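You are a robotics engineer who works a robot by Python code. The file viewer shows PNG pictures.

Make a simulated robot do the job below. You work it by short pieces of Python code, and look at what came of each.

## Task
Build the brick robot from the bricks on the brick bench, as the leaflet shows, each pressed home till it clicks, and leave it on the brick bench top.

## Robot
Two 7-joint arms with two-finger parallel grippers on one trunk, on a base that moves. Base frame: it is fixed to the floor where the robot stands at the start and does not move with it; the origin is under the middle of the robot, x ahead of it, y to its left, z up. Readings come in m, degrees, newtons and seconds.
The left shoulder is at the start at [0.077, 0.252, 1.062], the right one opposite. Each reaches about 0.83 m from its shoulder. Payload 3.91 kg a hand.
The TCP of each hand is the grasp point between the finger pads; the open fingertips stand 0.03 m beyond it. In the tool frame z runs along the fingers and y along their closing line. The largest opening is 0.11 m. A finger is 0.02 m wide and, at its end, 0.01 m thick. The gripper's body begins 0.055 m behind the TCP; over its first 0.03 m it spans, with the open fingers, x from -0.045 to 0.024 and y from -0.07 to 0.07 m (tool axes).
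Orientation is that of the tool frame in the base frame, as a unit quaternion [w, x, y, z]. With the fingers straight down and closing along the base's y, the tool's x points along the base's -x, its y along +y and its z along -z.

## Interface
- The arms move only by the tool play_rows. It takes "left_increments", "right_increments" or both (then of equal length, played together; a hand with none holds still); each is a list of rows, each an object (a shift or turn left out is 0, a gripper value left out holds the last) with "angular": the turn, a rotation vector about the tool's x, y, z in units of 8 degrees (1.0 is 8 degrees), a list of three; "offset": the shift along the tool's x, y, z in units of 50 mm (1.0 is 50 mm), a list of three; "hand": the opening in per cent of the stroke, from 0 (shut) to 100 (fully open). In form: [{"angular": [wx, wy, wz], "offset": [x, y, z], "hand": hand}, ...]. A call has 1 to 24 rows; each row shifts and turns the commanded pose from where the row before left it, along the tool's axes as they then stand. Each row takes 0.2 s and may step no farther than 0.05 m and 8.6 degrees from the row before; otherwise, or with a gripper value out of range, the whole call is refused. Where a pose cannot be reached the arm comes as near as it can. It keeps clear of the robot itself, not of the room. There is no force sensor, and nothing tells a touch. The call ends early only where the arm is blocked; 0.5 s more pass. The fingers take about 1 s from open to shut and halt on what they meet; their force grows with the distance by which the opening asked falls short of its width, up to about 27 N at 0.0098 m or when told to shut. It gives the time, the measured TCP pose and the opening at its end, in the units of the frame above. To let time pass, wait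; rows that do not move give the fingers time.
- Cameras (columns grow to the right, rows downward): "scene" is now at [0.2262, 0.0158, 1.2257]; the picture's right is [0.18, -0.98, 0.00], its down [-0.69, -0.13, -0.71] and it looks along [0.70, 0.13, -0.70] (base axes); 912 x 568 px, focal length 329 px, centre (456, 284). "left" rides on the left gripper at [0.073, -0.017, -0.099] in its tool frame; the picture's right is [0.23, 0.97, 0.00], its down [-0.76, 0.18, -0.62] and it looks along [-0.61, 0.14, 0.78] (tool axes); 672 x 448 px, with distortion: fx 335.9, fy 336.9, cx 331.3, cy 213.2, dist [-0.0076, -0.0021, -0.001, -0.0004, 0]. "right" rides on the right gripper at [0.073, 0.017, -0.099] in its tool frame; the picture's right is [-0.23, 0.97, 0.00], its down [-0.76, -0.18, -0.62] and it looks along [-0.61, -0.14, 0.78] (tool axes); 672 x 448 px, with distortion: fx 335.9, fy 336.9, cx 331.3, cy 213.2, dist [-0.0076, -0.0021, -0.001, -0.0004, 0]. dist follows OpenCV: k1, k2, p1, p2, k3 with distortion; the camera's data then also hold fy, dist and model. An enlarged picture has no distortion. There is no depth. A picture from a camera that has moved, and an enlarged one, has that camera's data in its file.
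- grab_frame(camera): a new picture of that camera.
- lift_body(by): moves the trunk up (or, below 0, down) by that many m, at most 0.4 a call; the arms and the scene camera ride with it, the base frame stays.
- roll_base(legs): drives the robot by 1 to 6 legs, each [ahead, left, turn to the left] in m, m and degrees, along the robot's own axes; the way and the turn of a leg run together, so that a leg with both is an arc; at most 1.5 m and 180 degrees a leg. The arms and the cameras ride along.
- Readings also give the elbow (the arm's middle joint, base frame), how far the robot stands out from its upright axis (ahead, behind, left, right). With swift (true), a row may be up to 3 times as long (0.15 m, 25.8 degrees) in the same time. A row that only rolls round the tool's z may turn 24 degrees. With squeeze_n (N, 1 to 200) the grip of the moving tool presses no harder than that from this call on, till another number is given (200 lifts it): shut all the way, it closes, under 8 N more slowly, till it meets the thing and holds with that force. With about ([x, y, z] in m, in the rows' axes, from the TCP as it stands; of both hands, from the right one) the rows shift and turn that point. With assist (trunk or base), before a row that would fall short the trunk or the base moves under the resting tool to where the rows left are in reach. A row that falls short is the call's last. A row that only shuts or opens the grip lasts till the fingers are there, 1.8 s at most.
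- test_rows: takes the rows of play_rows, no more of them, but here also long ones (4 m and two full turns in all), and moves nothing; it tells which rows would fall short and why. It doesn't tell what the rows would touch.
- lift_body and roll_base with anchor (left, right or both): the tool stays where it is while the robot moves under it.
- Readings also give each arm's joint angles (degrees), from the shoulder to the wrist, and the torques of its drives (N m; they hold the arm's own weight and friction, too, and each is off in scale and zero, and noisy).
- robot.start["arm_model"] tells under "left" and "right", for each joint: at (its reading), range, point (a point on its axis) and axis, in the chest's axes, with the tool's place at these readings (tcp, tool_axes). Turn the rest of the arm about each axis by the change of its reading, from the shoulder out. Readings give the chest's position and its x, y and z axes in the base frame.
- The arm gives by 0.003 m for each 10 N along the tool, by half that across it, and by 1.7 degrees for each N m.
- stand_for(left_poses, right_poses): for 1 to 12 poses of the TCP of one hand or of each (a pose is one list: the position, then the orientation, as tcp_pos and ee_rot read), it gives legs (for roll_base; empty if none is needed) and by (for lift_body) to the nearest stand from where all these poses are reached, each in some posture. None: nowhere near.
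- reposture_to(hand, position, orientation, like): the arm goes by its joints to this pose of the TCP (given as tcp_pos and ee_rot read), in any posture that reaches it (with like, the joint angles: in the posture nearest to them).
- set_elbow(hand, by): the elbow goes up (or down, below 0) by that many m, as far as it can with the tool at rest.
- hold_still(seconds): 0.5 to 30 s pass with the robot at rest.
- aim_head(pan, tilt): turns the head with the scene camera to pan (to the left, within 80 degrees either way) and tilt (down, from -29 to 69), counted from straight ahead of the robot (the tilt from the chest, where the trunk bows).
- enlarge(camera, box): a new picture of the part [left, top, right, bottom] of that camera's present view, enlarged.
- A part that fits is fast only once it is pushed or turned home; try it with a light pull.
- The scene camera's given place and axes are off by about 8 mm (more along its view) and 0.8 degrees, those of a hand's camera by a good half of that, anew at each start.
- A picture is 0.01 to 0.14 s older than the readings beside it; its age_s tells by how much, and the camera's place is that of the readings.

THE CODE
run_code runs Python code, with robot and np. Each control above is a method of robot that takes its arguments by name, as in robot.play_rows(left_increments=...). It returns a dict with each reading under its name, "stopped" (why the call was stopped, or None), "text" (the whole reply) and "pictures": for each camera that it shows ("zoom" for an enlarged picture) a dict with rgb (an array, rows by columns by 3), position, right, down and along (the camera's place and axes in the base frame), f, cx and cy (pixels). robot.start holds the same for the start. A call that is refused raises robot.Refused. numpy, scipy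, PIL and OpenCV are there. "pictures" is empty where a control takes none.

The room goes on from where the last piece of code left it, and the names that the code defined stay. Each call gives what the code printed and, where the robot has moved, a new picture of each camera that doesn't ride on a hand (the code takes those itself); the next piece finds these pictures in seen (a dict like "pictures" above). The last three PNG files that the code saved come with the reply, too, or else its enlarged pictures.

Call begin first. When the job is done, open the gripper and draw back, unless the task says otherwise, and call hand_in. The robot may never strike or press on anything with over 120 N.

Request:
begin()

```text
The code runs in /workdir/runs/start0.
time: 0.0
left_tcp_pos: [0.4737, 0.3533, 1.108]
left_ee_rot: [0.0, 0.001, 1.0, 0.001]
left_opening: 0.1103
left_joint angles: [5.1, 130.2, 43.5, 96.1, 126.0, -94.3, 31.6]
left_joint torques: [17.3, 8.95, 5.32, -5.0, 0.07, -0.04, 0.1]
left_elbow: [0.203, 0.4914, 1.2578]
right_tcp_pos: [0.4128, -0.1299, 1.0983]
right_ee_rot: [0.001, 0.0, 1.0, 0.0]
right_opening: 0.1099
right_joint angles: [136.2, 31.0, -65.3, 108.7, -66.4, 115.2, -94.3]
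right_joint torques: [14.53, -0.91, 6.86, -3.55, 0.0, 0.0, -0.04]
right_elbow: [0.3628, -0.4023, 1.1426]
trunk travel left (down, up): [-0.325, 0.189]
robot x, y, heading: [-0.0036, -0.0, -0.1]
stands out: [0.525, 0.311, 0.573, 0.472]
chest position: [0.0601, -0.0004, 1.0737]
chest axes: [[0.8457, 0.0, -0.5337], [0.0, 1.0, 0.0], [0.5337, 0.0, 0.8457]]
head pan, tilt: [10.2, 44.8]
at 0 s; pictures: scene
```

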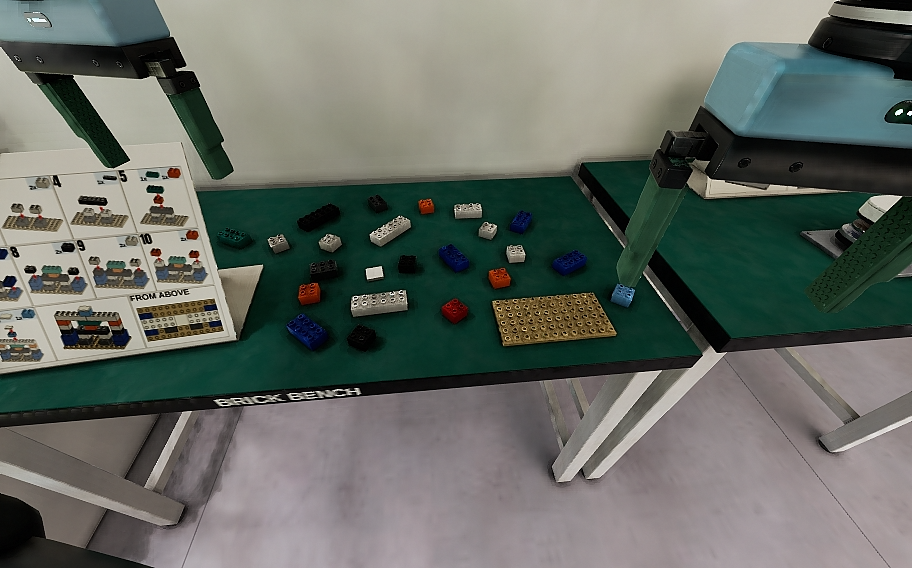

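```python
import json
print({k:v for k,v in robot.start.items() if k not in('pictures','text')})
r=robot.aim_head(pan=42,tilt=40)
print(r['text'])
```

```text
{'stopped': None, 'time': 0.0, 'left_tcp_pos': [0.4737, 0.3533, 1.108], 'left_ee_rot': [0.0, 0.001, 1.0, 0.001], 'left_opening': 0.1103, 'left_joint angles': [5.1, 130.2, 43.5, 96.1, 126.0, -94.3, 31.6], 'left_joint torques': [17.3, 8.95, 5.32, -5.0, 0.07, -0.04, 0.1], 'left_elbow': [0.203, 0.4914, 1.2578], 'right_tcp_pos': [0.4128, -0.1299, 1.0983], 'right_ee_rot': [0.001, 0.0, 1.0, 0.0], 'right_opening': 0.1099, 'right_joint angles': [136.2, 31.0, -65.3, 108.7, -66.4, 115.2, -94.3], 'right_joint torques': [14.53, -0.91, 6.86, -3.55, 0.0, 0.0, -0.04], 'right_elbow': [0.3628, -0.4023, 1.1426], 'trunk travel left (down, up)': [-0.325, 0.189], 'robot x, y, heading': [-0.0036, -0.0, -0.1], 'stands out': [0.525, 0.311, 0.573, 0.472], 'chest position': [0.0601, -0.0004, 1.0737], 'chest axes': [[0.8457, 0.0, -0.5337], [0.0, 1.0, 0.0], [0.5337, 0.0, 0.8457]], 'head pan, tilt': [10.2, 44.8], 'arm_model': {'left': {'at': [5.13, 130.24, 43.47, 96.05, 125.99, -94.3, 31.6], 'range': [[-66.0, 170.0], [-23.0, 147.0], [-147.0, 147.0], [2.0, 144.0], [-164.0, 164.0], [-115.0, 115.0], [-172.0, 172.0]], 'point': [[0.02, 0.182, 0.0], [0.02, 0.252, 0.0], [0.0142, 0.3282, 0.0642], [0.0211, 0.4927, 0.2318], [0.0882, 0.4627, 0.3036], [0.2298, 0.3536, 0.4116], [0.2592, 0.3536, 0.3651]], 'axis': [[0.0, -1.0, 0.0], [0.996, 0.0, 0.0893], [0.0577, -0.7633, -0.6434], [0.7347, 0.4688, -0.4903], [-0.6782, 0.5224, -0.5168], [-0.443, -0.8518, -0.2797], [-0.5338, 0.0, 0.8456]], 'slides': [False, False, False, False, False, False, False], 'tcp': [0.3313, 0.3536, 0.2509], 'tool_axes': [[-0.8456, 0.0, -0.5338], [0.0, 1.0, 0.0], [0.5338, 0.0, -0.8456]]},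 'right': {'at': [136.19, 30.99, -65.25, 108.72, -66.42, 115.16, -94.27], 'range': [[-66.0, 170.0], [-23.0, 147.0], [-147.0, 147.0], [2.0, 144.0], [-164.0, 164.0], [-115.0, 115.0], [-172.0, 172.0]], 'point': [[0.02, -0.182, 0.0], [0.02, -0.252, 0.0], [0.0792, -0.3034, 0.0618], [0.2181, -0.4, 0.2247], [0.2185, -0.3184, 0.2872], [0.183, -0.1299, 0.3698], [0.2123, -0.1299, 0.3233]], 'axis': [[0.0, -1.0, 0.0], [0.7217, 0.0, -0.6922], [0.5934, -0.5149, 0.6187], [-0.8046, -0.3589, 0.4731], [-0.17, 0.9026, 0.3956], [-0.8433, 0.0744, -0.5322], [0.5337, 0.0, -0.8457]], 'slides': [False, False, False, False, False, False, False], 'tcp': [0.2844, -0.1299, 0.2092], 'tool_axes': [[-0.8457, 0.0, -0.5337], [-0.0001, 1.0, 0.0], [0.5337, 0.0, -0.8457]]}}}
time: 1.4
left_tcp_pos: [0.4737, 0.3533, 1.108]
left_ee_rot: [0.0, 0.001, 1.0, 0.001]
left_opening: 0.1103
left_joint angles: [5.1, 130.2, 43.5, 96.1, 126.0, -94.3, 31.6]
left_joint torques: [17.21, 9.06, 5.21, -4.89, 0.03, -0.05, 0.08]
left_elbow: [0.203, 0.4914, 1.2578]
right_tcp_pos: [0.4129, -0.1299, 1.0983]
right_ee_rot: [0.001, 0.0, 1.0, 0.0]
right_opening: 0.1099
right_joint angles: [136.2, 31.0, -65.3, 108.7, -66.4, 115.2, -94.3]
right_joint torques: [14.39, -1.18, 6.74, -3.5, -0.01, 0.02, -0.06]
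right_elbow: [0.3628, -0.4023, 1.1426]
trunk travel left (down, up): [-0.325, 0.189]
robot x, y, heading: [-0.0036, -0.0, -0.1]
stands out: [0.525, 0.311, 0.573, 0.472]
chest position: [0.0601, -0.0004, 1.0737]
chest axes: [[0.8457, 0.0, -0.5336], [0.0, 1.0, 0.0], [0.5336, 0.0, 0.8457]]
head pan, tilt: [42.0, 40.0]
at 1 s; pictures: scene
```

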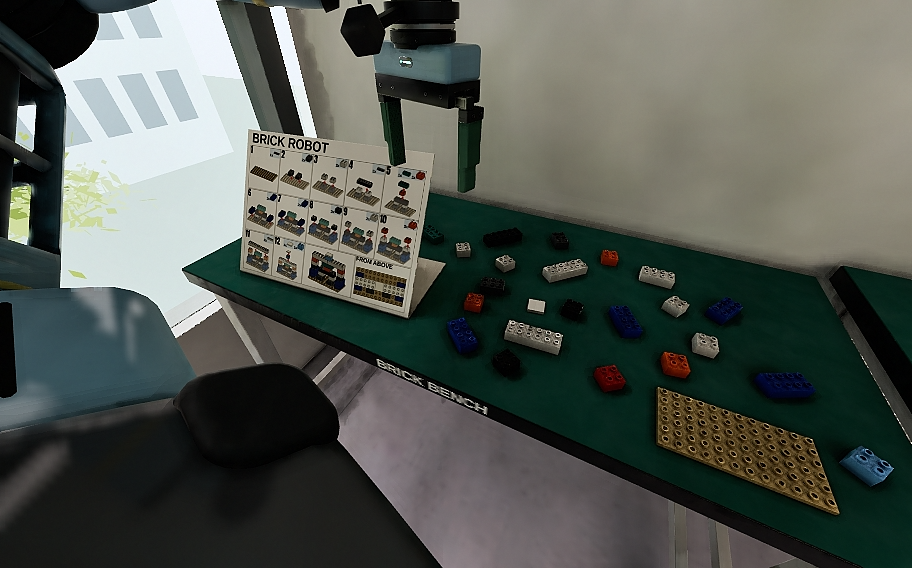

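```python
from PIL import Image
def save(p,name,scale=1):
    im=Image.fromarray(p['rgb'] if isinstance(p,dict) else p)
    if scale!=1: im=im.resize((int(im.width*scale),int(im.height*scale)),Image.LANCZOS)
    im.save(name)
r=robot.enlarge(camera='scene',box=[235,120,445,325])
p=r['pictures']['zoom']; print(p['rgb'].shape, {k:v for k,v in p.items() if k!='rgb'})
save(p,'a.png')
r=robot.grab_frame(camera='left'); save(r['pictures']['left'],'b.png')
r=robot.grab_frame(camera='right'); save(r['pictures']['right'],'c.png')
print({k:v for k,v in r['pictures']['right'].items() if k!='rgb'})
```

```text
(568, 912, 3) {'position': array([0.2079, 0.0622, 1.2334]), 'right': array([ 0.6688, -0.7434,  0.    ]), 'down': array([-0.4777, -0.4298, -0.7663]), 'along': array([ 0.5696,  0.5125, -0.6425]), 'f': 912.0, 'cx': 777.4, 'cy': 454.4, 'age_s': 0.025}
{'position': array([ 0.3401, -0.1116,  1.1964]), 'right': array([ 2.284e-01,  9.736e-01, -6.000e-04]), 'down': array([ 0.7619, -0.1783,  0.6227]), 'along': array([ 0.6061, -0.1426, -0.7825]), 'f': 335.9, 'cx': 331.3, 'cy': 213.2, 'fy': 336.9, 'dist': array([-0.0076, -0.0021, -0.001 , -0.0004,  0.    ]), 'model': 'radial', 'age_s': 0.032}
at 1 s; pictures: a.png, b.png, c.png
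```

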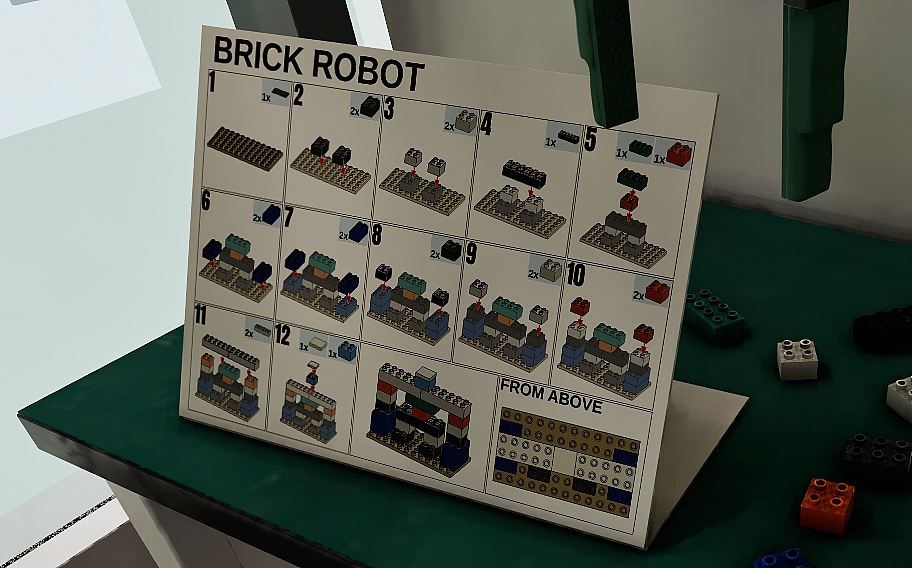

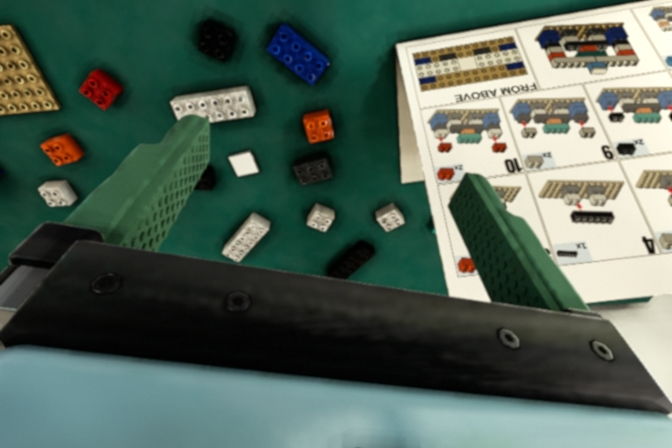

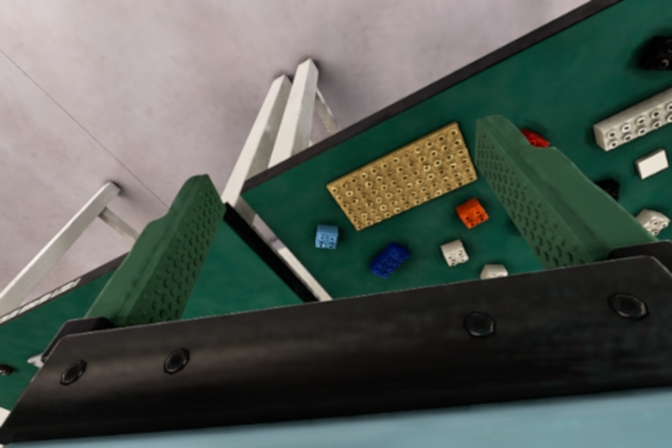

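```python
def zoom(cam,box,name=None,gain=1.0):
    r=robot.enlarge(camera=cam,box=box); p=r['pictures']['zoom']
    if name:
        a=p['rgb']
        if gain!=1: a=(255*(np.clip(a/255.*gain,0,1))**0.8).astype(np.uint8)
        save(a,name)
    return p
zoom('scene',[240,140,392,235],'a.png',1.3)
zoom('scene',[300,150,452,245],'b.png',1.3)
zoom('scene',[240,220,412,315],'c.png',1.3)
```

```text
at 1 s; pictures: a.png, b.png, c.png
```

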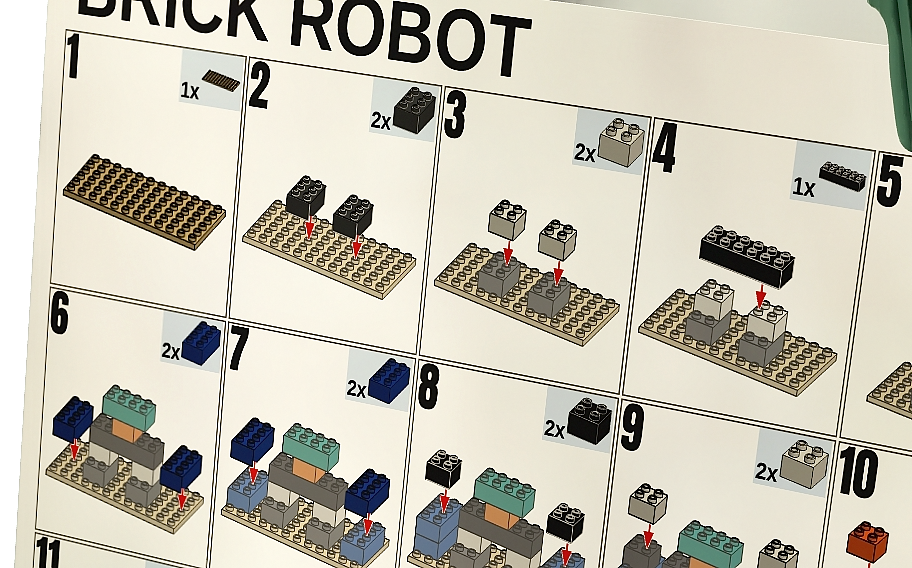

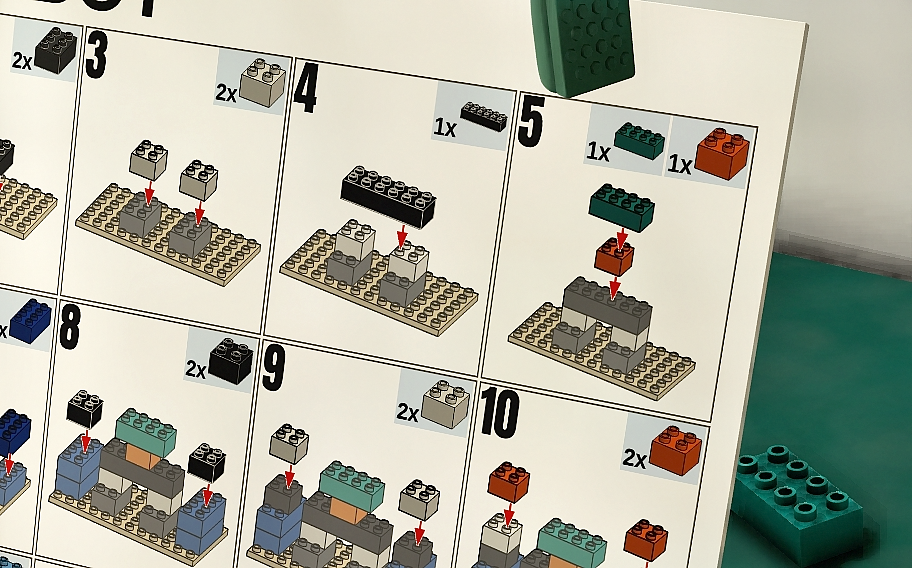

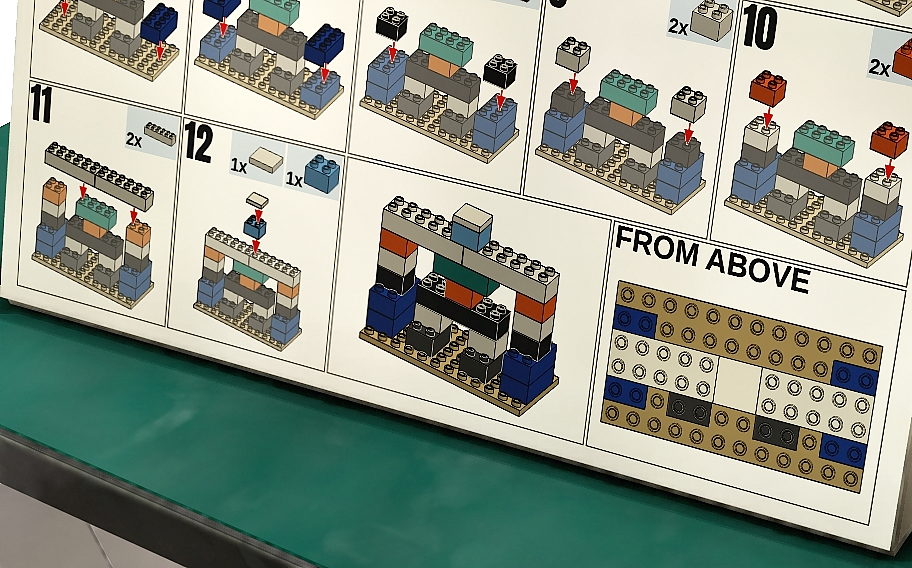

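```python
import cv2
from scipy.spatial.transform import Rotation as Rot
np.set_printoptions(precision=4,suppress=True,linewidth=160)
def ray(p,u,v):
    fx=p['f']; fy=p.get('fy',fx)
    d=np.array(p['right'])*(u-p['cx'])/fx+np.array(p['down'])*(v-p['cy'])/fy+np.array(p['along'])
    return np.array(p['position']),d/np.linalg.norm(d)
def tri(rays):
    A=np.zeros((3,3));b=np.zeros(3)
    for o,d in rays:
        M=np.eye(3)-np.outer(d,d);A+=M;b+=M@o
    return np.linalg.solve(A,b)
def onz(p,u,v,z):
    o,d=ray(p,u,v); return o+d*(z-o[2])/d[2]
s0=robot.start['pictures']['scene']
pl=robot.grab_frame(camera='left')['pictures']['left']; pr=robot.grab_frame(camera='right')['pictures']['right']
for a,b in [((492,299),(478,178)),((595,292),(357,230)),((616,335),(327,184)),((502,346),(457,123))]:
    print(tri([ray(s0,*a),ray(pr,*b)]))
print('tile',tri([ray(s0,374,272),ray(pl,243,163),ray(pr,652,163)]))
r=robot.aim_head(pan=20,tilt=48)
zoom('scene',[250,150,520,350],'a.png',1.6)
zoom('scene',[450,160,750,380],'b.png',1.6)
```

```text
[0.6246 0.025  0.8042]
[ 0.6776 -0.1541  0.8037]
[ 0.5969 -0.1823  0.7876]
[0.5431 0.0004 0.788 ]
tile [0.671  0.266  0.7839]
at 3 s; pictures: scene, a.png, b.png
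```

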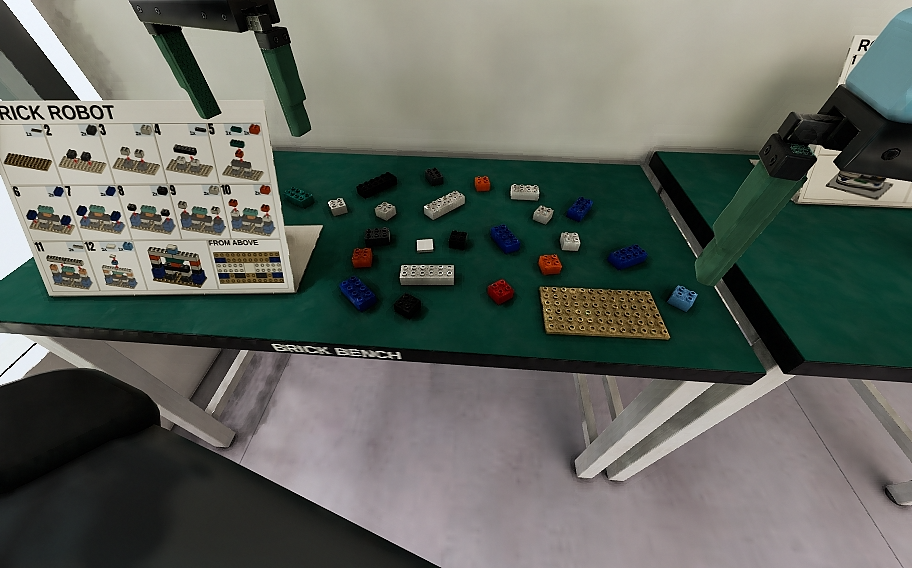

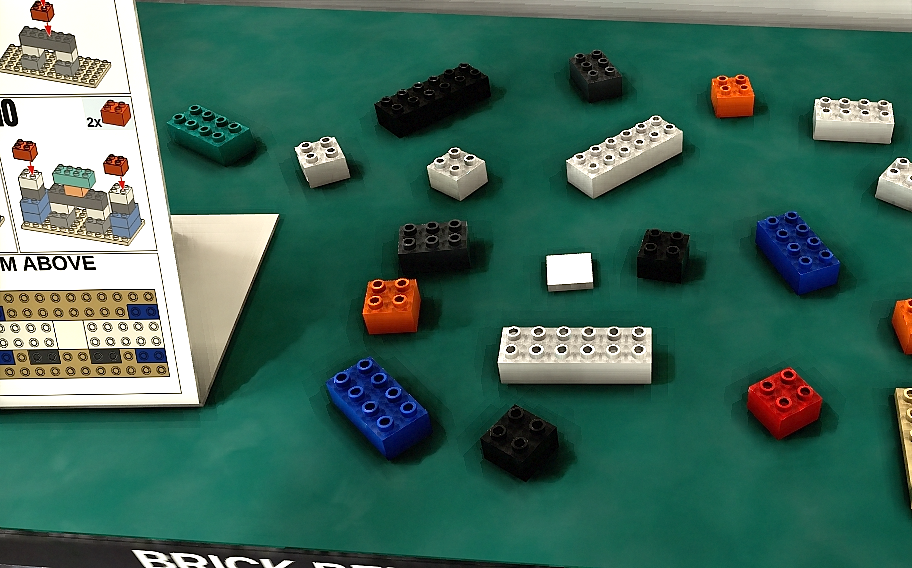

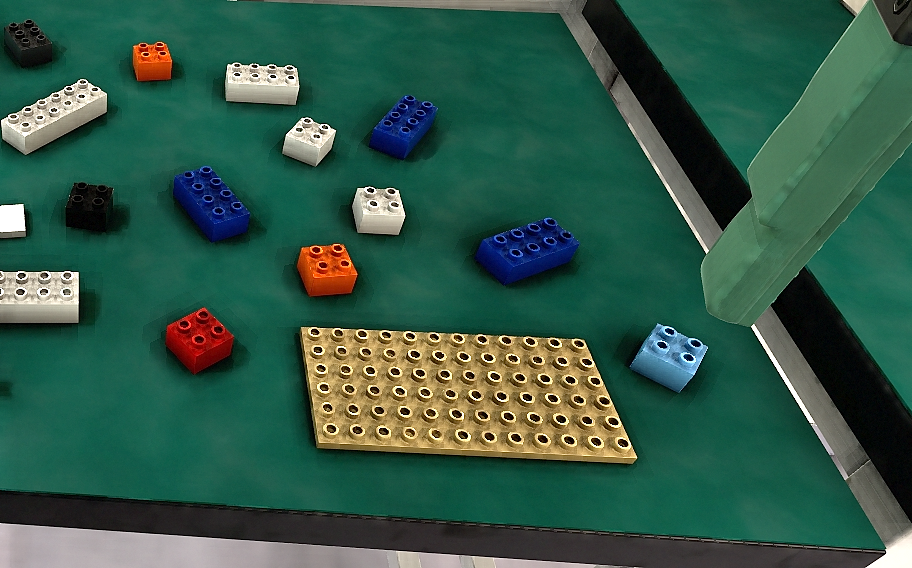

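```python
s=seen['scene']
px={'green':(298,196),'w22a':(337,205),'w22b':(385,209),'k26':(377,182),'g23a':(433,175),'o22a':(482,182),'w24':(524,190),'w22c':(543,212),'b24a':(580,206),'w26a':(444,202),'g23b':(377,234),'tile':(425,244),'k22a':(458,237),'b24b':(504,235),'w22d':(570,239),'b24c':(628,254),'o22b':(362,255),'o22c':(550,262),'w26b':(427,271),'red':(500,288),'b24d':(357,290),'k22b':(407,303),'lblue':(683,295)}
for k,v in px.items(): print(k,onz(s,*v,0.80))
for k,v in {'front L':(0,322),'front R':(757,372),'back R':(648,165),'back L':(290,150),'leaf FR':(298,293),'leaf BR':(322,226),'leaf FL':(50,296),'pl':(540,288),'pl2':(651,291),'pl3':(670,338),'pl4':(544,333)}.items(): print(k,onz(s,*v,0.78))
print('leaf top R',tri([ray(s,262,101),ray(s0,182,142)]))
print('leg',onz(s,583,478,0.0),onz(s,222,445,0))
```

```text
green [0.7032 0.5856 0.8   ]
w22a [0.7035 0.4829 0.8   ]
w22b [0.7263 0.3771 0.8   ]
k26 [0.8164 0.4468 0.8   ]
g23a [0.8914 0.3339 0.8   ]
o22a [0.9019 0.2121 0.8   ]
w24 [0.9021 0.1109 0.8   ]
w22c [0.8322 0.0547 0.8   ]
b24a [ 0.8817 -0.0173  0.8   ]
w26a [0.7942 0.267  0.8   ]
g23b [0.646  0.3519 0.8   ]
tile [0.6512 0.2502 0.8   ]
k22a [0.6925 0.1975 0.8   ]
b24b [0.7295 0.1139 0.8   ]
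w22d [ 0.7619 -0.0106  0.8   ]
b24c [ 0.7552 -0.1179  0.8   ]
o22b [0.5826 0.3482 0.8   ]
o22c [0.6838 0.0157 0.8   ]
w26b [0.5858 0.2178 0.8   ]
red [0.5912 0.0852 0.8   ]
b24d [0.5042 0.3111 0.8   ]
k22b [0.5077 0.2195 0.8   ]
lblue [ 0.6806 -0.2055  0.8   ]
front L [0.2585 0.8347 0.78  ]
front R [ 0.5793 -0.3043  0.78  ]
back R [ 1.1664 -0.17    0.78  ]
back L [0.9098 0.7817 0.78  ]
leaf FR [0.4762 0.4182 0.78  ]
leaf BR [0.6496 0.4908 0.78  ]
leaf FL [0.3227 0.8197 0.78  ]
pl [0.6333 0.021  0.78  ]
pl2 [ 0.6933 -0.1644  0.78  ]
pl3 [ 0.599  -0.1895  0.78  ]
pl4 [ 0.5407 -0.0022  0.78  ]
leaf top R [0.7325 0.6114 0.9871]
leg [ 0.5925 -0.2752  0.    ] [0.2679 0.9094 0.    ]
at 3 s; pictures: none, as the robot has not moved
```

```python
FR=onz(s,298,293,.78);FL=onz(s,50,296,.78)
n=(FL-FR)/np.linalg.norm(FL-FR)
o,d=ray(s,262,101); t=((FR-o)@n)/(d@n); print('top R',o+t*d)
o,d=ray(s0,182,142); t=((FR-o)@n)/(d@n); print('top R',o+t*d)
def Rdown(yaw):  # yaw deg: 0 -> tool x=-X, y=+Y
    return Rot.from_euler('z',yaw,degrees=True).as_matrix()@np.diag([-1.,1,-1])
def q_of(R):
    q=Rot.from_matrix(R).as_quat(); return [float(q[3]),float(q[0]),float(q[1]),float(q[2])]
def R_of(q): return Rot.from_quat([q[1],q[2],q[3],q[0]]).as_matrix()
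def P(x,y,z,yaw): return [x,y,z]+q_of(Rdown(yaw))
for name,poses in {'plateA':[P(.585,0,.82,107),P(.635,-.17,.82,107),P(.585,0,1.0,107),P(.635,-.17,1.0,107)],
  'plateB':[P(.585,0,.82,-73),P(.635,-.17,.82,-73),P(.585,0,1.0,-73),P(.635,-.17,1.0,-73)],
  'all':[P(.585,0,.82,-73),P(.635,-.17,.82,-73),P(.635,-.17,1.0,-73),P(.89,.33,.82,15),P(.70,.585,.82,15),P(.88,-.02,.82,15),P(.5,.22,.82,15)]}.items():
    for h in ('left','right'):
        r=robot.stand_for(**{h+'_poses':poses}); print(name,h,r['text'][:300])
```

```text
top R [0.606  0.4678 1.0438]
top R [0.6125 0.4703 1.0445]
plateA left legs: [[0.15, -0.15, 0.0]]
by: 0.0
plateA right legs: [[0.075, 0.0, 0.0]]
by: 0.0
plateB left legs: [[0.15, -0.15, 0.0]]
by: 0.0
plateB right legs: [[0.075, 0.0, 0.0]]
by: 0.0
all left legs: [[0.15, 0.3, 0.0], [0.0, 0.0, -90.0]]
by: -0.3
all right legs: None
by: None
at 3 s; pictures: scene
```

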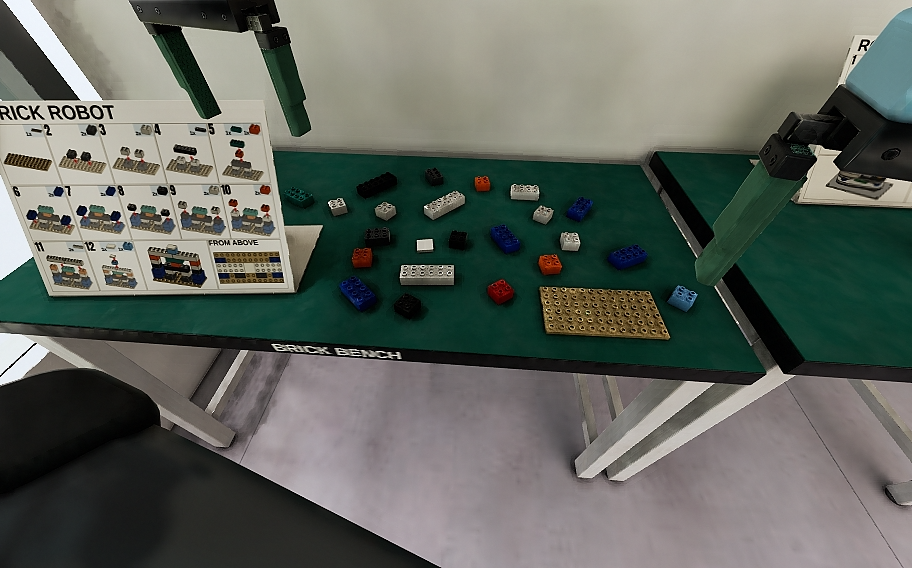

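```python
ST={}
def upd(r):
    global LAST
    for k,v in r.items():
        if k not in('pictures','text'): ST[k]=v
    LAST=r
    if r.get('stopped'): print('STOPPED:',r['stopped'])
    return r
upd(robot.hold_still(seconds=0.5))
def meas(h): return np.array(ST[h+'_tcp_pos'],float),R_of(ST[h+'_ee_rot'])
CMD={h:meas(h) for h in('left','right')}
def mkrows(p0,R0,p1,R1,step=0.04,astep=7.5,hand=None,nmin=1):
    dv=Rot.from_matrix(R0.T@R1).as_rotvec()
    n=max(nmin,int(np.ceil(np.linalg.norm(p1-p0)/step)),int(np.ceil(np.degrees(np.linalg.norm(dv))/astep)))
    rows=[];R=R0.copy();dR=Rot.from_rotvec(dv/n).as_matrix()
    for i in range(n):
        row={'offset':[float(x) for x in R.T@(p1-p0)/n/0.05],'angular':[float(x) for x in np.degrees(dv/n)/8]}
        if hand is not None: row['hand']=float(hand)
        rows.append(row);R=R@dR
    return rows
def err(h,p,R):
    pm,Rm=meas(h); return (pm-p)*1000,np.degrees(Rot.from_matrix(Rm@R.T).as_rotvec())
p0,R0=CMD['left']
rows=mkrows(p0,R0,p0+[-0.05,0,0.1],R0)
r=upd(robot.play_rows(left_increments=rows)); print(r['text']); print(err('left',p0+[-0.05,0,0.1],R0))
print(r.keys())
```

```text
time: 4.2
left_tcp_pos: [0.4242, 0.3504, 1.2077]
left_ee_rot: [0.001, 0.001, 1.0, 0.001]
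left_opening: 0.1103
left_joint angles: [15.3, 132.4, 46.3, 90.8, 132.9, -107.4, 31.5]
left_joint torques: [14.83, 9.36, 4.32, -5.89, 0.08, -0.11, 0.07]
left_elbow: [0.1655, 0.482, 1.2841]
right_tcp_pos: [0.4127, -0.1299, 1.0982]
right_ee_rot: [0.001, 0.0, 1.0, 0.0]
right_opening: 0.1099
right_joint angles: [136.2, 31.0, -65.3, 108.7, -66.4, 115.2, -94.3]
right_joint torques: [14.52, -0.93, 6.83, -3.45, -0.04, 0.01, -0.05]
right_elbow: [0.3628, -0.4023, 1.1426]
left joints allow a turn about the tool's z of: [210.0, -150.0]
trunk travel left (down, up): [-0.325, 0.189]
robot x, y, heading: [-0.0036, -0.0, -0.1]
stands out: [0.474, 0.312, 0.563, 0.472]
chest position: [0.06, -0.0005, 1.0737]
chest axes: [[0.8457, 0.0, -0.5336], [0.0, 1.0, 0.0], [0.5336, 0.0, 0.8457]]
head pan, tilt: [20.0, 48.1]
(array([ 0.5, -2.9, -0.3]), array([-0.0001, -0.1146, -0.0001]))
dict_keys(['stopped', 'text', 'time', 'left_tcp_pos', 'left_ee_rot', 'left_opening', 'left_joint angles', 'left_joint torques', 'left_elbow', 'right_tcp_pos', 'right_ee_rot', 'right_opening', 'right_joint angles', 'right_joint torques', 'right_elbow', "left joints allow a turn about the tool's z of", 'trunk travel left (down, up)', 'robot x, y, heading', 'stands out', 'chest position', 'chest axes', 'head pan, tilt', 'pictures'])
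at 4 s; pictures: scene
```

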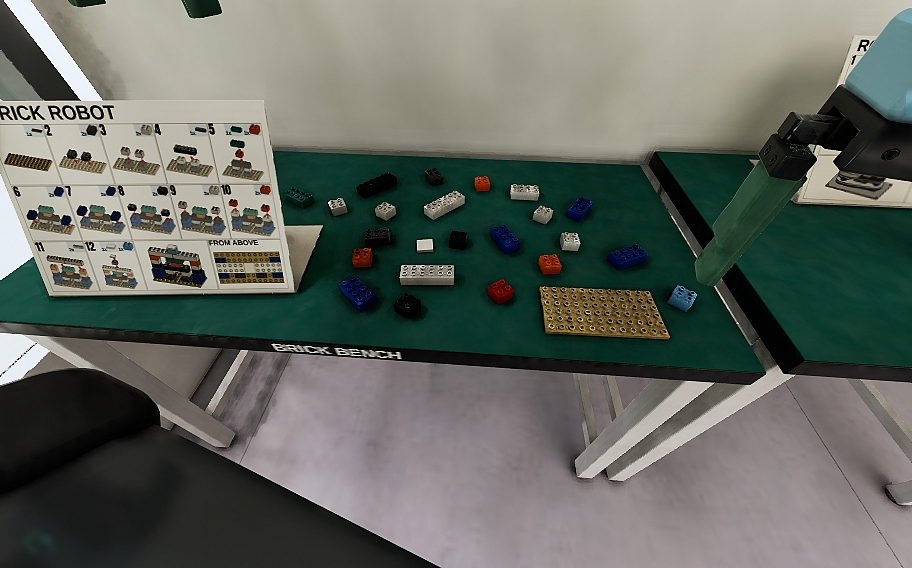

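```python
AM=robot.start['arm_model']
def chest(): return np.array(ST['chest position']),np.array(ST['chest axes']).T
def fk(h,q,ch=None,pts=False):
    m=AM[h]; c,C=ch if ch is not None else chest()
    R=np.eye(3);t=np.zeros(3);P_=[];A_=[]
    for i in range(7):
        a=np.array(m['axis'][i]);a/=np.linalg.norm(a);p=np.array(m['point'][i])
        P_.append(c+C@(R@p+t));A_.append(C@R@a)
        Ri=Rot.from_rotvec(a*np.radians(q[i]-m['at'][i])).as_matrix()
        t=R@(p-Ri@p)+t;R=R@Ri
    p=c+C@(R@np.array(m['tcp'])+t);Rt=C@R@np.array(m['tool_axes']).T
    return (p,Rt,np.array(P_),np.array(A_)) if pts else (p,Rt)
print(fk('left',ST['left_joint angles']),fk('right',ST['right_joint angles'],pts=True))
r=upd(robot.hold_still(seconds=1)); print(ST['left_tcp_pos'])
r=upd(robot.lift_body(by=0.1)); print(r['text'])
```

```text
(array([0.4232, 0.3515, 1.2086]), array([[-1.    , -0.0006,  0.0009],
       [-0.0006,  1.    , -0.0008],
       [-0.0009, -0.0008, -1.    ]])) (array([ 0.4122, -0.1306,  1.0987]), array([[-1.    , -0.0001, -0.0007],
       [-0.    ,  1.    , -0.0012],
       [ 0.0007, -0.0012, -1.    ]]), array([[ 0.0769, -0.1825,  1.063 ],
       [ 0.0769, -0.2525,  1.063 ],
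       [ 0.1599, -0.3039,  1.0837],
       [ 0.3643, -0.4005,  1.1474],
       [ 0.3981, -0.3189,  1.2   ],
       [ 0.4123, -0.1304,  1.2886],
       [ 0.4122, -0.1305,  1.2337]]), array([[ 0.    , -1.    ,  0.    ],
       [ 0.2412,  0.    , -0.9705],
       [ 0.8318, -0.515 ,  0.2067],
       [-0.4279, -0.3582,  0.8298],
       [ 0.0681,  0.9027,  0.4247],
       [-0.9972,  0.0749,  0.0006],
       [-0.0007, -0.0012, -1.    ]]))
[0.4245, 0.3509, 1.2078]
time: 7.0
left_tcp_pos: [0.4247, 0.3534, 1.3061]
left_ee_rot: [-0.001, 0.001, 1.0, 0.0]
left_opening: 0.1103
left_joint angles: [8.2, 137.7, 38.6, 86.6, 136.0, -103.4, 25.7]
left_joint torques: [15.85, 9.3, 4.6, -6.11, 0.12, -0.15, 0.1]
left_elbow: [0.1517, 0.4624, 1.4037]
right_tcp_pos: [0.4138, -0.1292, 1.1965]
right_ee_rot: [-0.001, 0.0, 1.0, 0.0]
right_opening: 0.1099
right_joint angles: [128.0, 30.4, -66.9, 104.9, -68.7, 115.1, -98.2]
right_joint torques: [15.17, -1.48, 7.05, -3.43, 0.09, 0.12, -0.01]
right_elbow: [0.3455, -0.3975, 1.2475]
trunk travel left (down, up): [-0.425, 0.089]
robot x, y, heading: [-0.0035, -0.0, -0.1]
stands out: [0.475, 0.28, 0.542, 0.468]
chest position: [0.0393, -0.0004, 1.1696]
chest axes: [[0.9124, 0.0, -0.4093], [0.0, 1.0, -0.0001], [0.4093, 0.0001, 0.9124]]
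head pan, tilt: [20.0, 48.1]
at 7 s; pictures: scene
```

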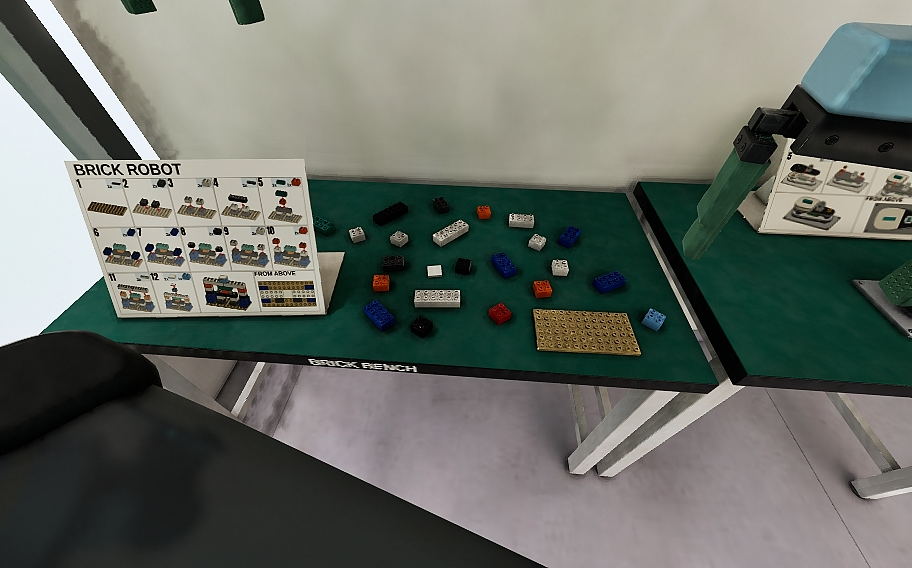

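```python
TH=15.7
U=np.array([np.cos(np.radians(TH)),np.sin(np.radians(TH)),0]);V=np.array([-U[1],U[0],0]);Z=np.array([0,0,1.])
def B(u,v,z): return U*u+V*v+Z*z
def toB(p): return np.array([p@U,p@V,p[2]])
def ik(h,p,R,q0,ch=None,it=100,w=0.15):
    rg=np.array(AM[h]['range']);q=np.array(q0,float);mid=rg.mean(1);half=(rg[:,1]-rg[:,0])/2
    for k in range(it):
        pp,RR,Pj,Aj=fk(h,q,ch,True)
        e=np.r_[p-pp,0.3*Rot.from_matrix(R@RR.T).as_rotvec()]
        J=np.vstack([np.cross(Aj,pp-Pj).T,0.3*Aj.T])
        Jp=J.T@np.linalg.inv(J@J.T+1e-4*np.eye(6))
        dq=Jp@e
        if k<it-15: dq+=(np.eye(7)-Jp@J)@(-w*((q-mid)/half)**5)
        dq*=min(1,0.3/(np.abs(dq).max()+1e-9))
        q=np.clip(q+np.degrees(dq),rg[:,0],rg[:,1])
    return q,np.linalg.norm(e),np.minimum(q-rg[:,0],rg[:,1]-q).min(),Pj[3]
def chest_at(u,v,hd,lev):
    x,z,b={0:(0.0637,1.0737,32.25),1:(0.0428,1.1696,24.16)}[lev]
    Rz=Rot.from_euler('z',hd,degrees=True).as_matrix()
    return B(u,v,0)+Rz@np.array([x,0,z]),Rz@Rot.from_euler('y',b,degrees=True).as_matrix()
for lev in(0,1):
  for (bu,bv) in[(0.12,0.0),(0.2,0.1),(0.28,0.2)]:
    ch=chest_at(bu,bv,TH,lev);print('lev',lev,bu,bv)
    for nm,p,yaw in[('plL',B(.57,-.17,.82),TH-90),('plR',B(.57,-.33,.82),TH+90),('top',B(.57,-.25,1.0),TH+90),('g23a',B(.949,.08,.82),TH),('k22b',B(.548,.074,.82),TH)]:
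        q,e,m,el=ik('right',p,Rdown(yaw),[90,50,-60,90,-60,80,-60],ch,60)
        print('  ',nm,q.round(0),round(e,4),round(m),toB(el).round(2))
```

```text
lev 0 0.12 0.0
   plL [117.  43. -94. 118. -97.  85. -15.] 0.0 26 [ 0.46 -0.46  1.04]
   plR [ 118.   67.  -94.  118.  -96.   83. -172.] 0.2459 0 [ 0.35 -0.55  1.05]
   top [ 113.   48.  -54.  115.  -82.  115. -172.] 0.1635 0 [ 0.44 -0.49  1.04]
   g23a [ 116.  -13.  -87.   22.  -97.   84. -143.] 0.171 10 [ 0.5  -0.1   1.04]
   k22b [121.   2. -98.  94. -92.  82. -87.] 0.0 25 [ 0.53 -0.23  1.05]
lev 0 0.2 0.1
   plL [ 107.   67.  -85.  136. -100.   88.  -21.] 0.0 8 [ 0.43 -0.45  1.02]
   plR [  83.   91.  -61.  126.  -96.   81. -172.] 0.3231 0 [ 0.31 -0.48  1.06]
   top [  93.   66.  -28.  127.  -74.  115. -172.] 0.2082 0 [ 0.42 -0.45  1.01]
   g23a [ 116.   -7.  -87.   25.  -97.   84. -148.] 0.0618 16 [ 0.59 -0.04  1.04]
   k22b [121.  18. -99. 124. -96.  82. -73.] 0.0 20 [ 0.61 -0.23  1.05]
lev 0 0.28 0.2
   plL [  79.   97.  -62.  144. -100.   77.  -38.] 0.0157 0 [ 0.36 -0.39  1.08]
   plR [  81.  112.  -71.  125.  -89.   65. -172.] 0.4368 0 [ 0.29 -0.37  1.14]
   top [ 136.  101.  -75.  132.  -72.  113. -172.] 0.333 0 [ 0.32 -0.38  1.06]
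   g23a [ 118.   11.  -93.   50.  -91.   85. -141.] 0.0 30 [ 0.69 -0.09  1.04]
   k22b [ 118.   35. -101.  144. -103.   86.  -65.] 0.0368 0 [ 0.65 -0.22  1.04]
lev 1 0.12 0.0
   plL [  97.   40.  -96.  108. -108.   79.  -20.] 0.0 36 [ 0.44 -0.44  1.08]
   plR [ 118.   58. -123.  108.  -98.   62. -172.] 0.2439 0 [ 0.38 -0.52  1.16]
   top [ 111.   54.  -80.  116.  -89.   97. -172.] 0.1892 0 [ 0.4  -0.5   1.15]
   g23a [ 101.  -13.  -90.   21.  -98.   78. -143.] 0.2062 10 [ 0.47 -0.11  1.09]
   k22b [ 101.    0. -101.   85. -102.   78.  -93.] 0.0 23 [ 0.5  -0.22  1.08]
lev 1 0.2 0.1
   plL [  86.   62.  -88.  126. -114.   80.  -24.] 0.0 18 [ 0.42 -0.43  1.08]
   plR [  88.   82.  -90.  117. -106.   69. -172.] 0.3181 0 [ 0.33 -0.48  1.13]
   top [  91.   77.  -59.  130.  -88.  100. -172.] 0.2403 0 [ 0.36 -0.47  1.14]
   g23a [ 100.   -6.  -90.   24.  -98.   76. -148.] 0.0954 17 [ 0.57 -0.04  1.09]
   k22b [ 101.   18. -104.  115. -110.   79.  -79.] 0.0 29 [ 0.58 -0.23  1.08]
lev 1 0.28 0.2
   plL [  65.   86.  -74.  135. -117.   70.  -36.] 0.0 9 [ 0.38 -0.38  1.13]
   plR [  38.  103.  -55.  116.  -96.   49. -172.] 0.4048 0 [ 0.35 -0.38  1.21]
   top [  94.  105.  -67.  135.  -84.   89. -172.] 0.3522 0 [ 0.29 -0.38  1.19]
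   g23a [ 100.   -2.  -91.   21.  -95.   77. -157.] 0.0 15 [ 0.66 -0.01  1.08]
   k22b [  93.   36. -105.  138. -122.   85.  -75.] 0.0 6 [ 0.6  -0.23  1.05]
at 7 s; pictures: none, as the robot has not moved
```

```python
def basepose():
    x,y,h=ST['robot x, y, heading']; return np.array([x,y,0.]),h
def drive(u,v,hd=TH):
    p,h=basepose(); d=B(u,v,0)-p
    Rz=Rot.from_euler('z',h,degrees=True).as_matrix(); dl=Rz.T@d
    legs=[]
    if np.linalg.norm(dl)>0.005: legs.append([float(dl[0]),float(dl[1]),0.])
    if abs(hd-h)>1.0: legs.append([0.,0.,float(hd-h)])
    if legs: upd(robot.roll_base(legs=legs))
    for hh in CMD: CMD[hh]=meas(hh)
    p,h=basepose(); print('base',toB(p)[:2],h)
drive(0.1,0.0)
print(LAST['text'])
upd(robot.aim_head(pan=-15,tilt=45));
```

```text
base [ 0.1054 -0.0002] 15.8
time: 9.4
left_tcp_pos: [0.4141, 0.4812, 1.3087]
left_ee_rot: [0.0, -0.136, 0.991, -0.001]
left_opening: 0.1103
left_joint angles: [8.3, 137.7, 38.7, 86.6, 136.0, -103.4, 25.7]
left_joint torques: [14.67, 9.13, 4.35, -5.89, 0.0, -0.02, 0.1]
left_elbow: [0.1196, 0.5125, 1.4075]
right_tcp_pos: [0.5314, 0.0129, 1.1972]
right_ee_rot: [-0.001, -0.135, 0.991, 0.0]
right_opening: 0.1099
right_joint angles: [128.1, 30.4, -66.8, 105.0, -68.6, 115.1, -98.1]
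right_joint torques: [14.66, -0.5, 7.03, -3.1, -0.04, -0.02, -0.05]
right_elbow: [0.5412, -0.2602, 1.2482]
trunk travel left (down, up): [-0.425, 0.09]
robot x, y, heading: [0.1015, 0.0283, 15.8]
stands out: [0.473, 0.28, 0.542, 0.468]
chest position: [0.1372, 0.0375, 1.1717]
chest axes: [[0.8792, 0.2453, -0.4085], [-0.2688, 0.9632, -0.0002], [0.3935, 0.11, 0.9127]]
head pan, tilt: [20.0, 48.1]
at 11 s; pictures: scene
```

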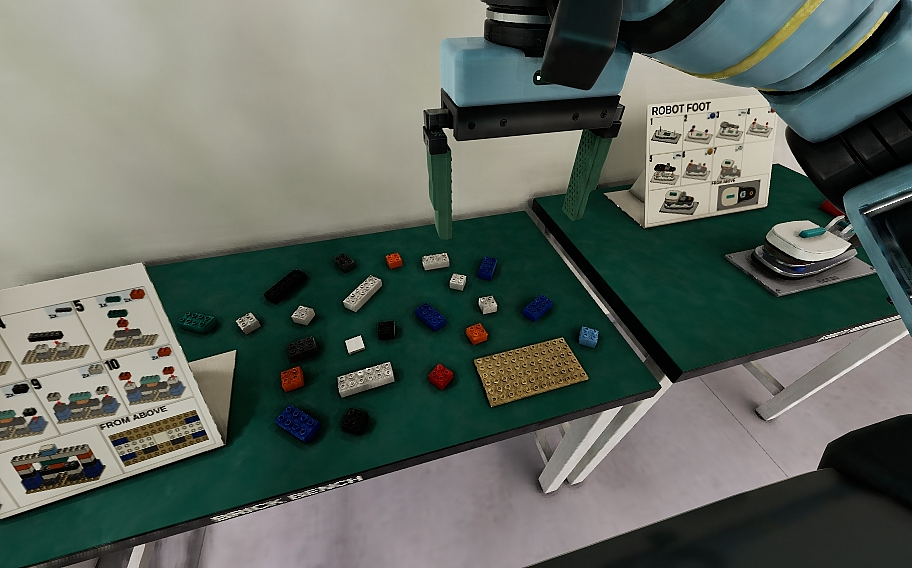

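```python
def play(h,rows,**kw):
    r=None
    for i in range(0,len(rows),24):
        r=upd(robot.play_rows(**{h+'_increments':rows[i:i+24]},**kw))
        if r['stopped']:
            print(r['text'][:600]); return False
    return True
def go(p,R=None,h='right',step=0.035,astep=7.5,hand=None,nmin=1,verbose=False,**kw):
    p0,R0=CMD[h]; p=np.array(p,float)
    if R is None: R=R0
    rows=mkrows(p0,R0,p,R,step,astep,hand,nmin)
    ok=play(h,rows,**kw)
    CMD[h]=(p,R) if ok else meas(h)
    if verbose: print('err',*[e.round(2) for e in err(h,p,R)],'q',ST[h+'_joint angles'])
    if not ok: raise RuntimeError('stopped')
    return ok
def grab(cam='right',name=None):
    r=robot.grab_frame(camera=cam); p=r['pictures'][cam]
    if name: save(p,name)
    return p
T=B(.56,-.25,0.96)
go(T,Rdown(TH),verbose=True)
for i in range(4):
    upd(robot.hold_still(seconds=1)); print(ST['time'],*err('right',T,Rdown(TH)))
p=grab('right','a.png')
```

```text
err [0.64 0.04 3.  ] [-0.02  0.11 -0.07] q [112.2, 53.2, -90.1, 113.6, -91.5, 89.1, -119.6]
13.8 [0.4425 0.2367 2.9   ] [-0.0156  0.1135 -0.1851]
14.8 [0.4425 0.2367 3.    ] [-0.0156  0.1135 -0.1851]
15.8 [0.4425 0.2367 3.    ] [-0.0156  0.1135 -0.1851]
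16.8 [0.4425 0.2367 3.    ] [-0.0156  0.1135 -0.1851]
at 17 s; pictures: scene, a.png
```

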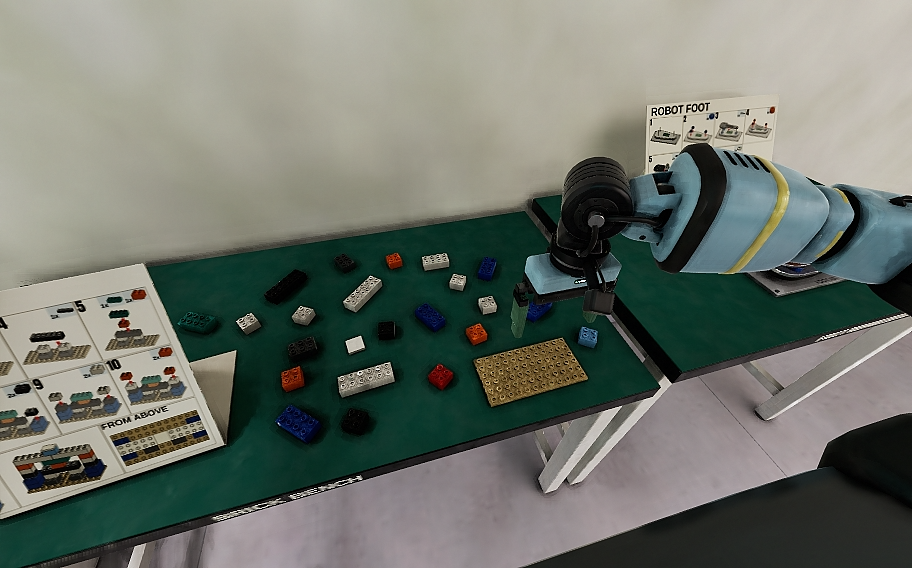

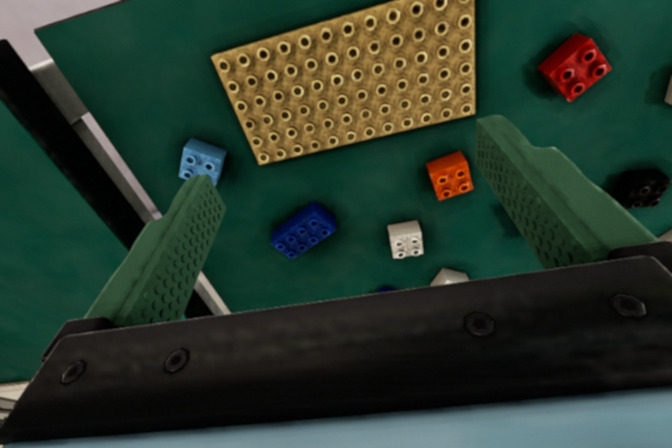

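```python
R=Rdown(TH)
def st(d):
    a=meas('right')[0]
    p,R=CMD['right']; go(p+np.array(d)/1000,R)
    print(d,'moved',((meas('right')[0]-a)*1000).round(2),'err',*[e.round(2) for e in err('right',*CMD['right'])],ST['time'])
for d in [(0,0,0),(0,0,-1),(0,0,-1),(0,0,-1),(1,0,0),(1,0,0),(-1,0,0),(-1,0,0),(0,.5,0),(0,.5,0),(0,-1,0),(0,0,3),(0,0,10),(0,0,-10),(-30,0,0),(30,0,0),(0,30,0),(0,-30,0),(0,0,0)]: st(d)
```

```text
(0, 0, 0) moved [0. 0. 0.] err [0.44 0.24 3.  ] [-0.02  0.11 -0.19] 17.1
(0, 0, -1) moved [-0.6  0.2 -2. ] err [-0.16  0.44  2.  ] [-0.02  0.11 -0.19] 17.7
(0, 0, -1) moved [ 1.3 -0.2  0.2] err [1.14 0.24 3.2 ] [-0.02  0.11 -0.19] 18.1
(0, 0, -1) moved [ 0.9  0.3 -2.7] err [2.04 0.54 1.5 ] [-0.02  0.11 -0.19] 18.7
(1, 0, 0) moved [0.  0.1 0. ] err [1.04 0.64 1.5 ] [-0.02  0.11 -0.19] 19.0
(1, 0, 0) moved [ 1.4 -0.2 -0.1] err [1.44 0.44 1.4 ] [-0.02  0.11 -0.19] 19.6
(-1, 0, 0) moved [-0.6 -0.7 -0.8] err [ 1.84 -0.26  0.6 ] [-0.02  0.11 -0.19] 20.0
(-1, 0, 0) moved [-2.9  1.5  1.4] err [-0.06  1.24  2.  ] [-0.02  0.11 -0.19] 20.4
(0, 0.5, 0) moved [0. 0. 0.] err [-0.06  0.74  2.  ] [-0.02  0.11 -0.19] 20.7
(0, 0.5, 0) moved [ 1.4  0.1 -1.8] err [1.34 0.34 0.2 ] [-0.02  0.11 -0.19] 21.1
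(0, -1, 0) moved [ 0.5 -0.7  0. ] err [1.84 0.64 0.2 ] [-0.02  0.11 -0.19] 21.6
(0, 0, 3) moved [-1.2  0.   3.8] err [0.64 0.64 1.  ] [-0.02  0.11 -0.19] 22.3
(0, 0, 10) moved [0.2 0.  9.9] err [0.84 0.64 0.9 ] [-0.02  0.11 -0.19] 22.8
(0, 0, -10) moved [ -0.1  -0.2 -11.5] err [ 0.74  0.44 -0.6 ] [-0.11 -0.02 -0.19] 23.3
(-30, 0, 0) moved [-29.5   0.3   1.6] err [1.24 0.74 1.  ] [-0.11 -0.02 -0.19] 23.9
(30, 0, 0) moved [29.2  0.   1.4] err [0.44 0.74 2.4 ] [-0.02  0.11 -0.19] 24.6
(0, 30, 0) moved [-0.6 29.8 -0.9] err [-0.16  0.54  1.5 ] [-0.02  0.11 -0.19] 25.4
(0, -30, 0) moved [  1.3 -29.2   0.3] err [1.14 1.34 1.8 ] [ 0.11  0.02 -0.07] 26.1
(0, 0, 0) moved [-0.4 -1.7  0.4] err [ 0.74 -0.36  2.2 ] [-0.02  0.11 -0.19] 26.7
at 27 s; pictures: scene
```

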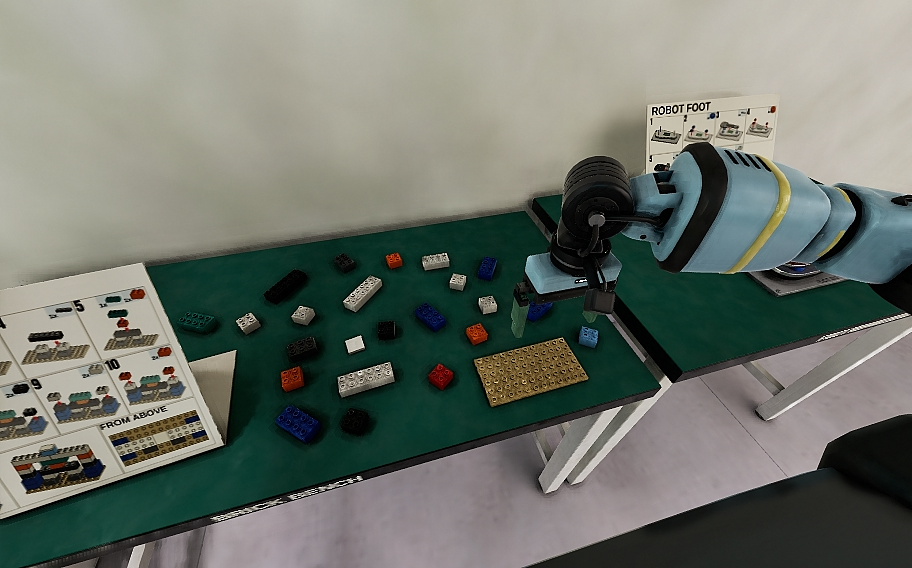

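```python
go(B(.50,-.245,0.89),Rdown(TH),verbose=True)
p=grab('right','a.png')
z1=zoom('right',[168,20,504,244],'b.png'); print({k:v for k,v in z1.items() if k!='rgb'},z1['rgb'].shape)
z2=zoom('right',[280,100,392,175],'c.png'); print({k:v for k,v in z2.items() if k!='rgb'},z2['rgb'].shape)
print(meas('right'))
```

```text
err [ 0.06 -0.24  3.6 ] [ 0.    0.   -0.19] q [104.4, 57.3, -94.2, 124.9, -101.5, 82.9, -111.5]
{'position': array([ 0.4729, -0.1029,  0.9907]), 'right': array([-0.0435,  0.9991, -0.0011]), 'down': array([0.7814, 0.0346, 0.6231]), 'along': array([ 0.6226,  0.0261, -0.7821]), 'f': 669.1, 'cx': 326.2, 'cy': 385.6, 'age_s': 0.052} (448, 672, 3)
{'position': array([ 0.4729, -0.1029,  0.9907]), 'right': array([-0.0435,  0.9991, -0.0011]), 'down': array([0.7814, 0.0346, 0.6231]), 'along': array([ 0.6226,  0.0261, -0.7821]), 'f': 2011.1, 'cx': 307.6, 'cy': 675.7, 'age_s': 0.052} (448, 672, 3)
(array([ 0.5477, -0.1008,  0.8936]), array([[-0.9636, -0.2675,  0.    ],
       [-0.2675,  0.9636,  0.    ],
       [-0.    ,  0.    , -1.    ]]))
at 28 s; pictures: scene, a.png, b.png, c.png
```

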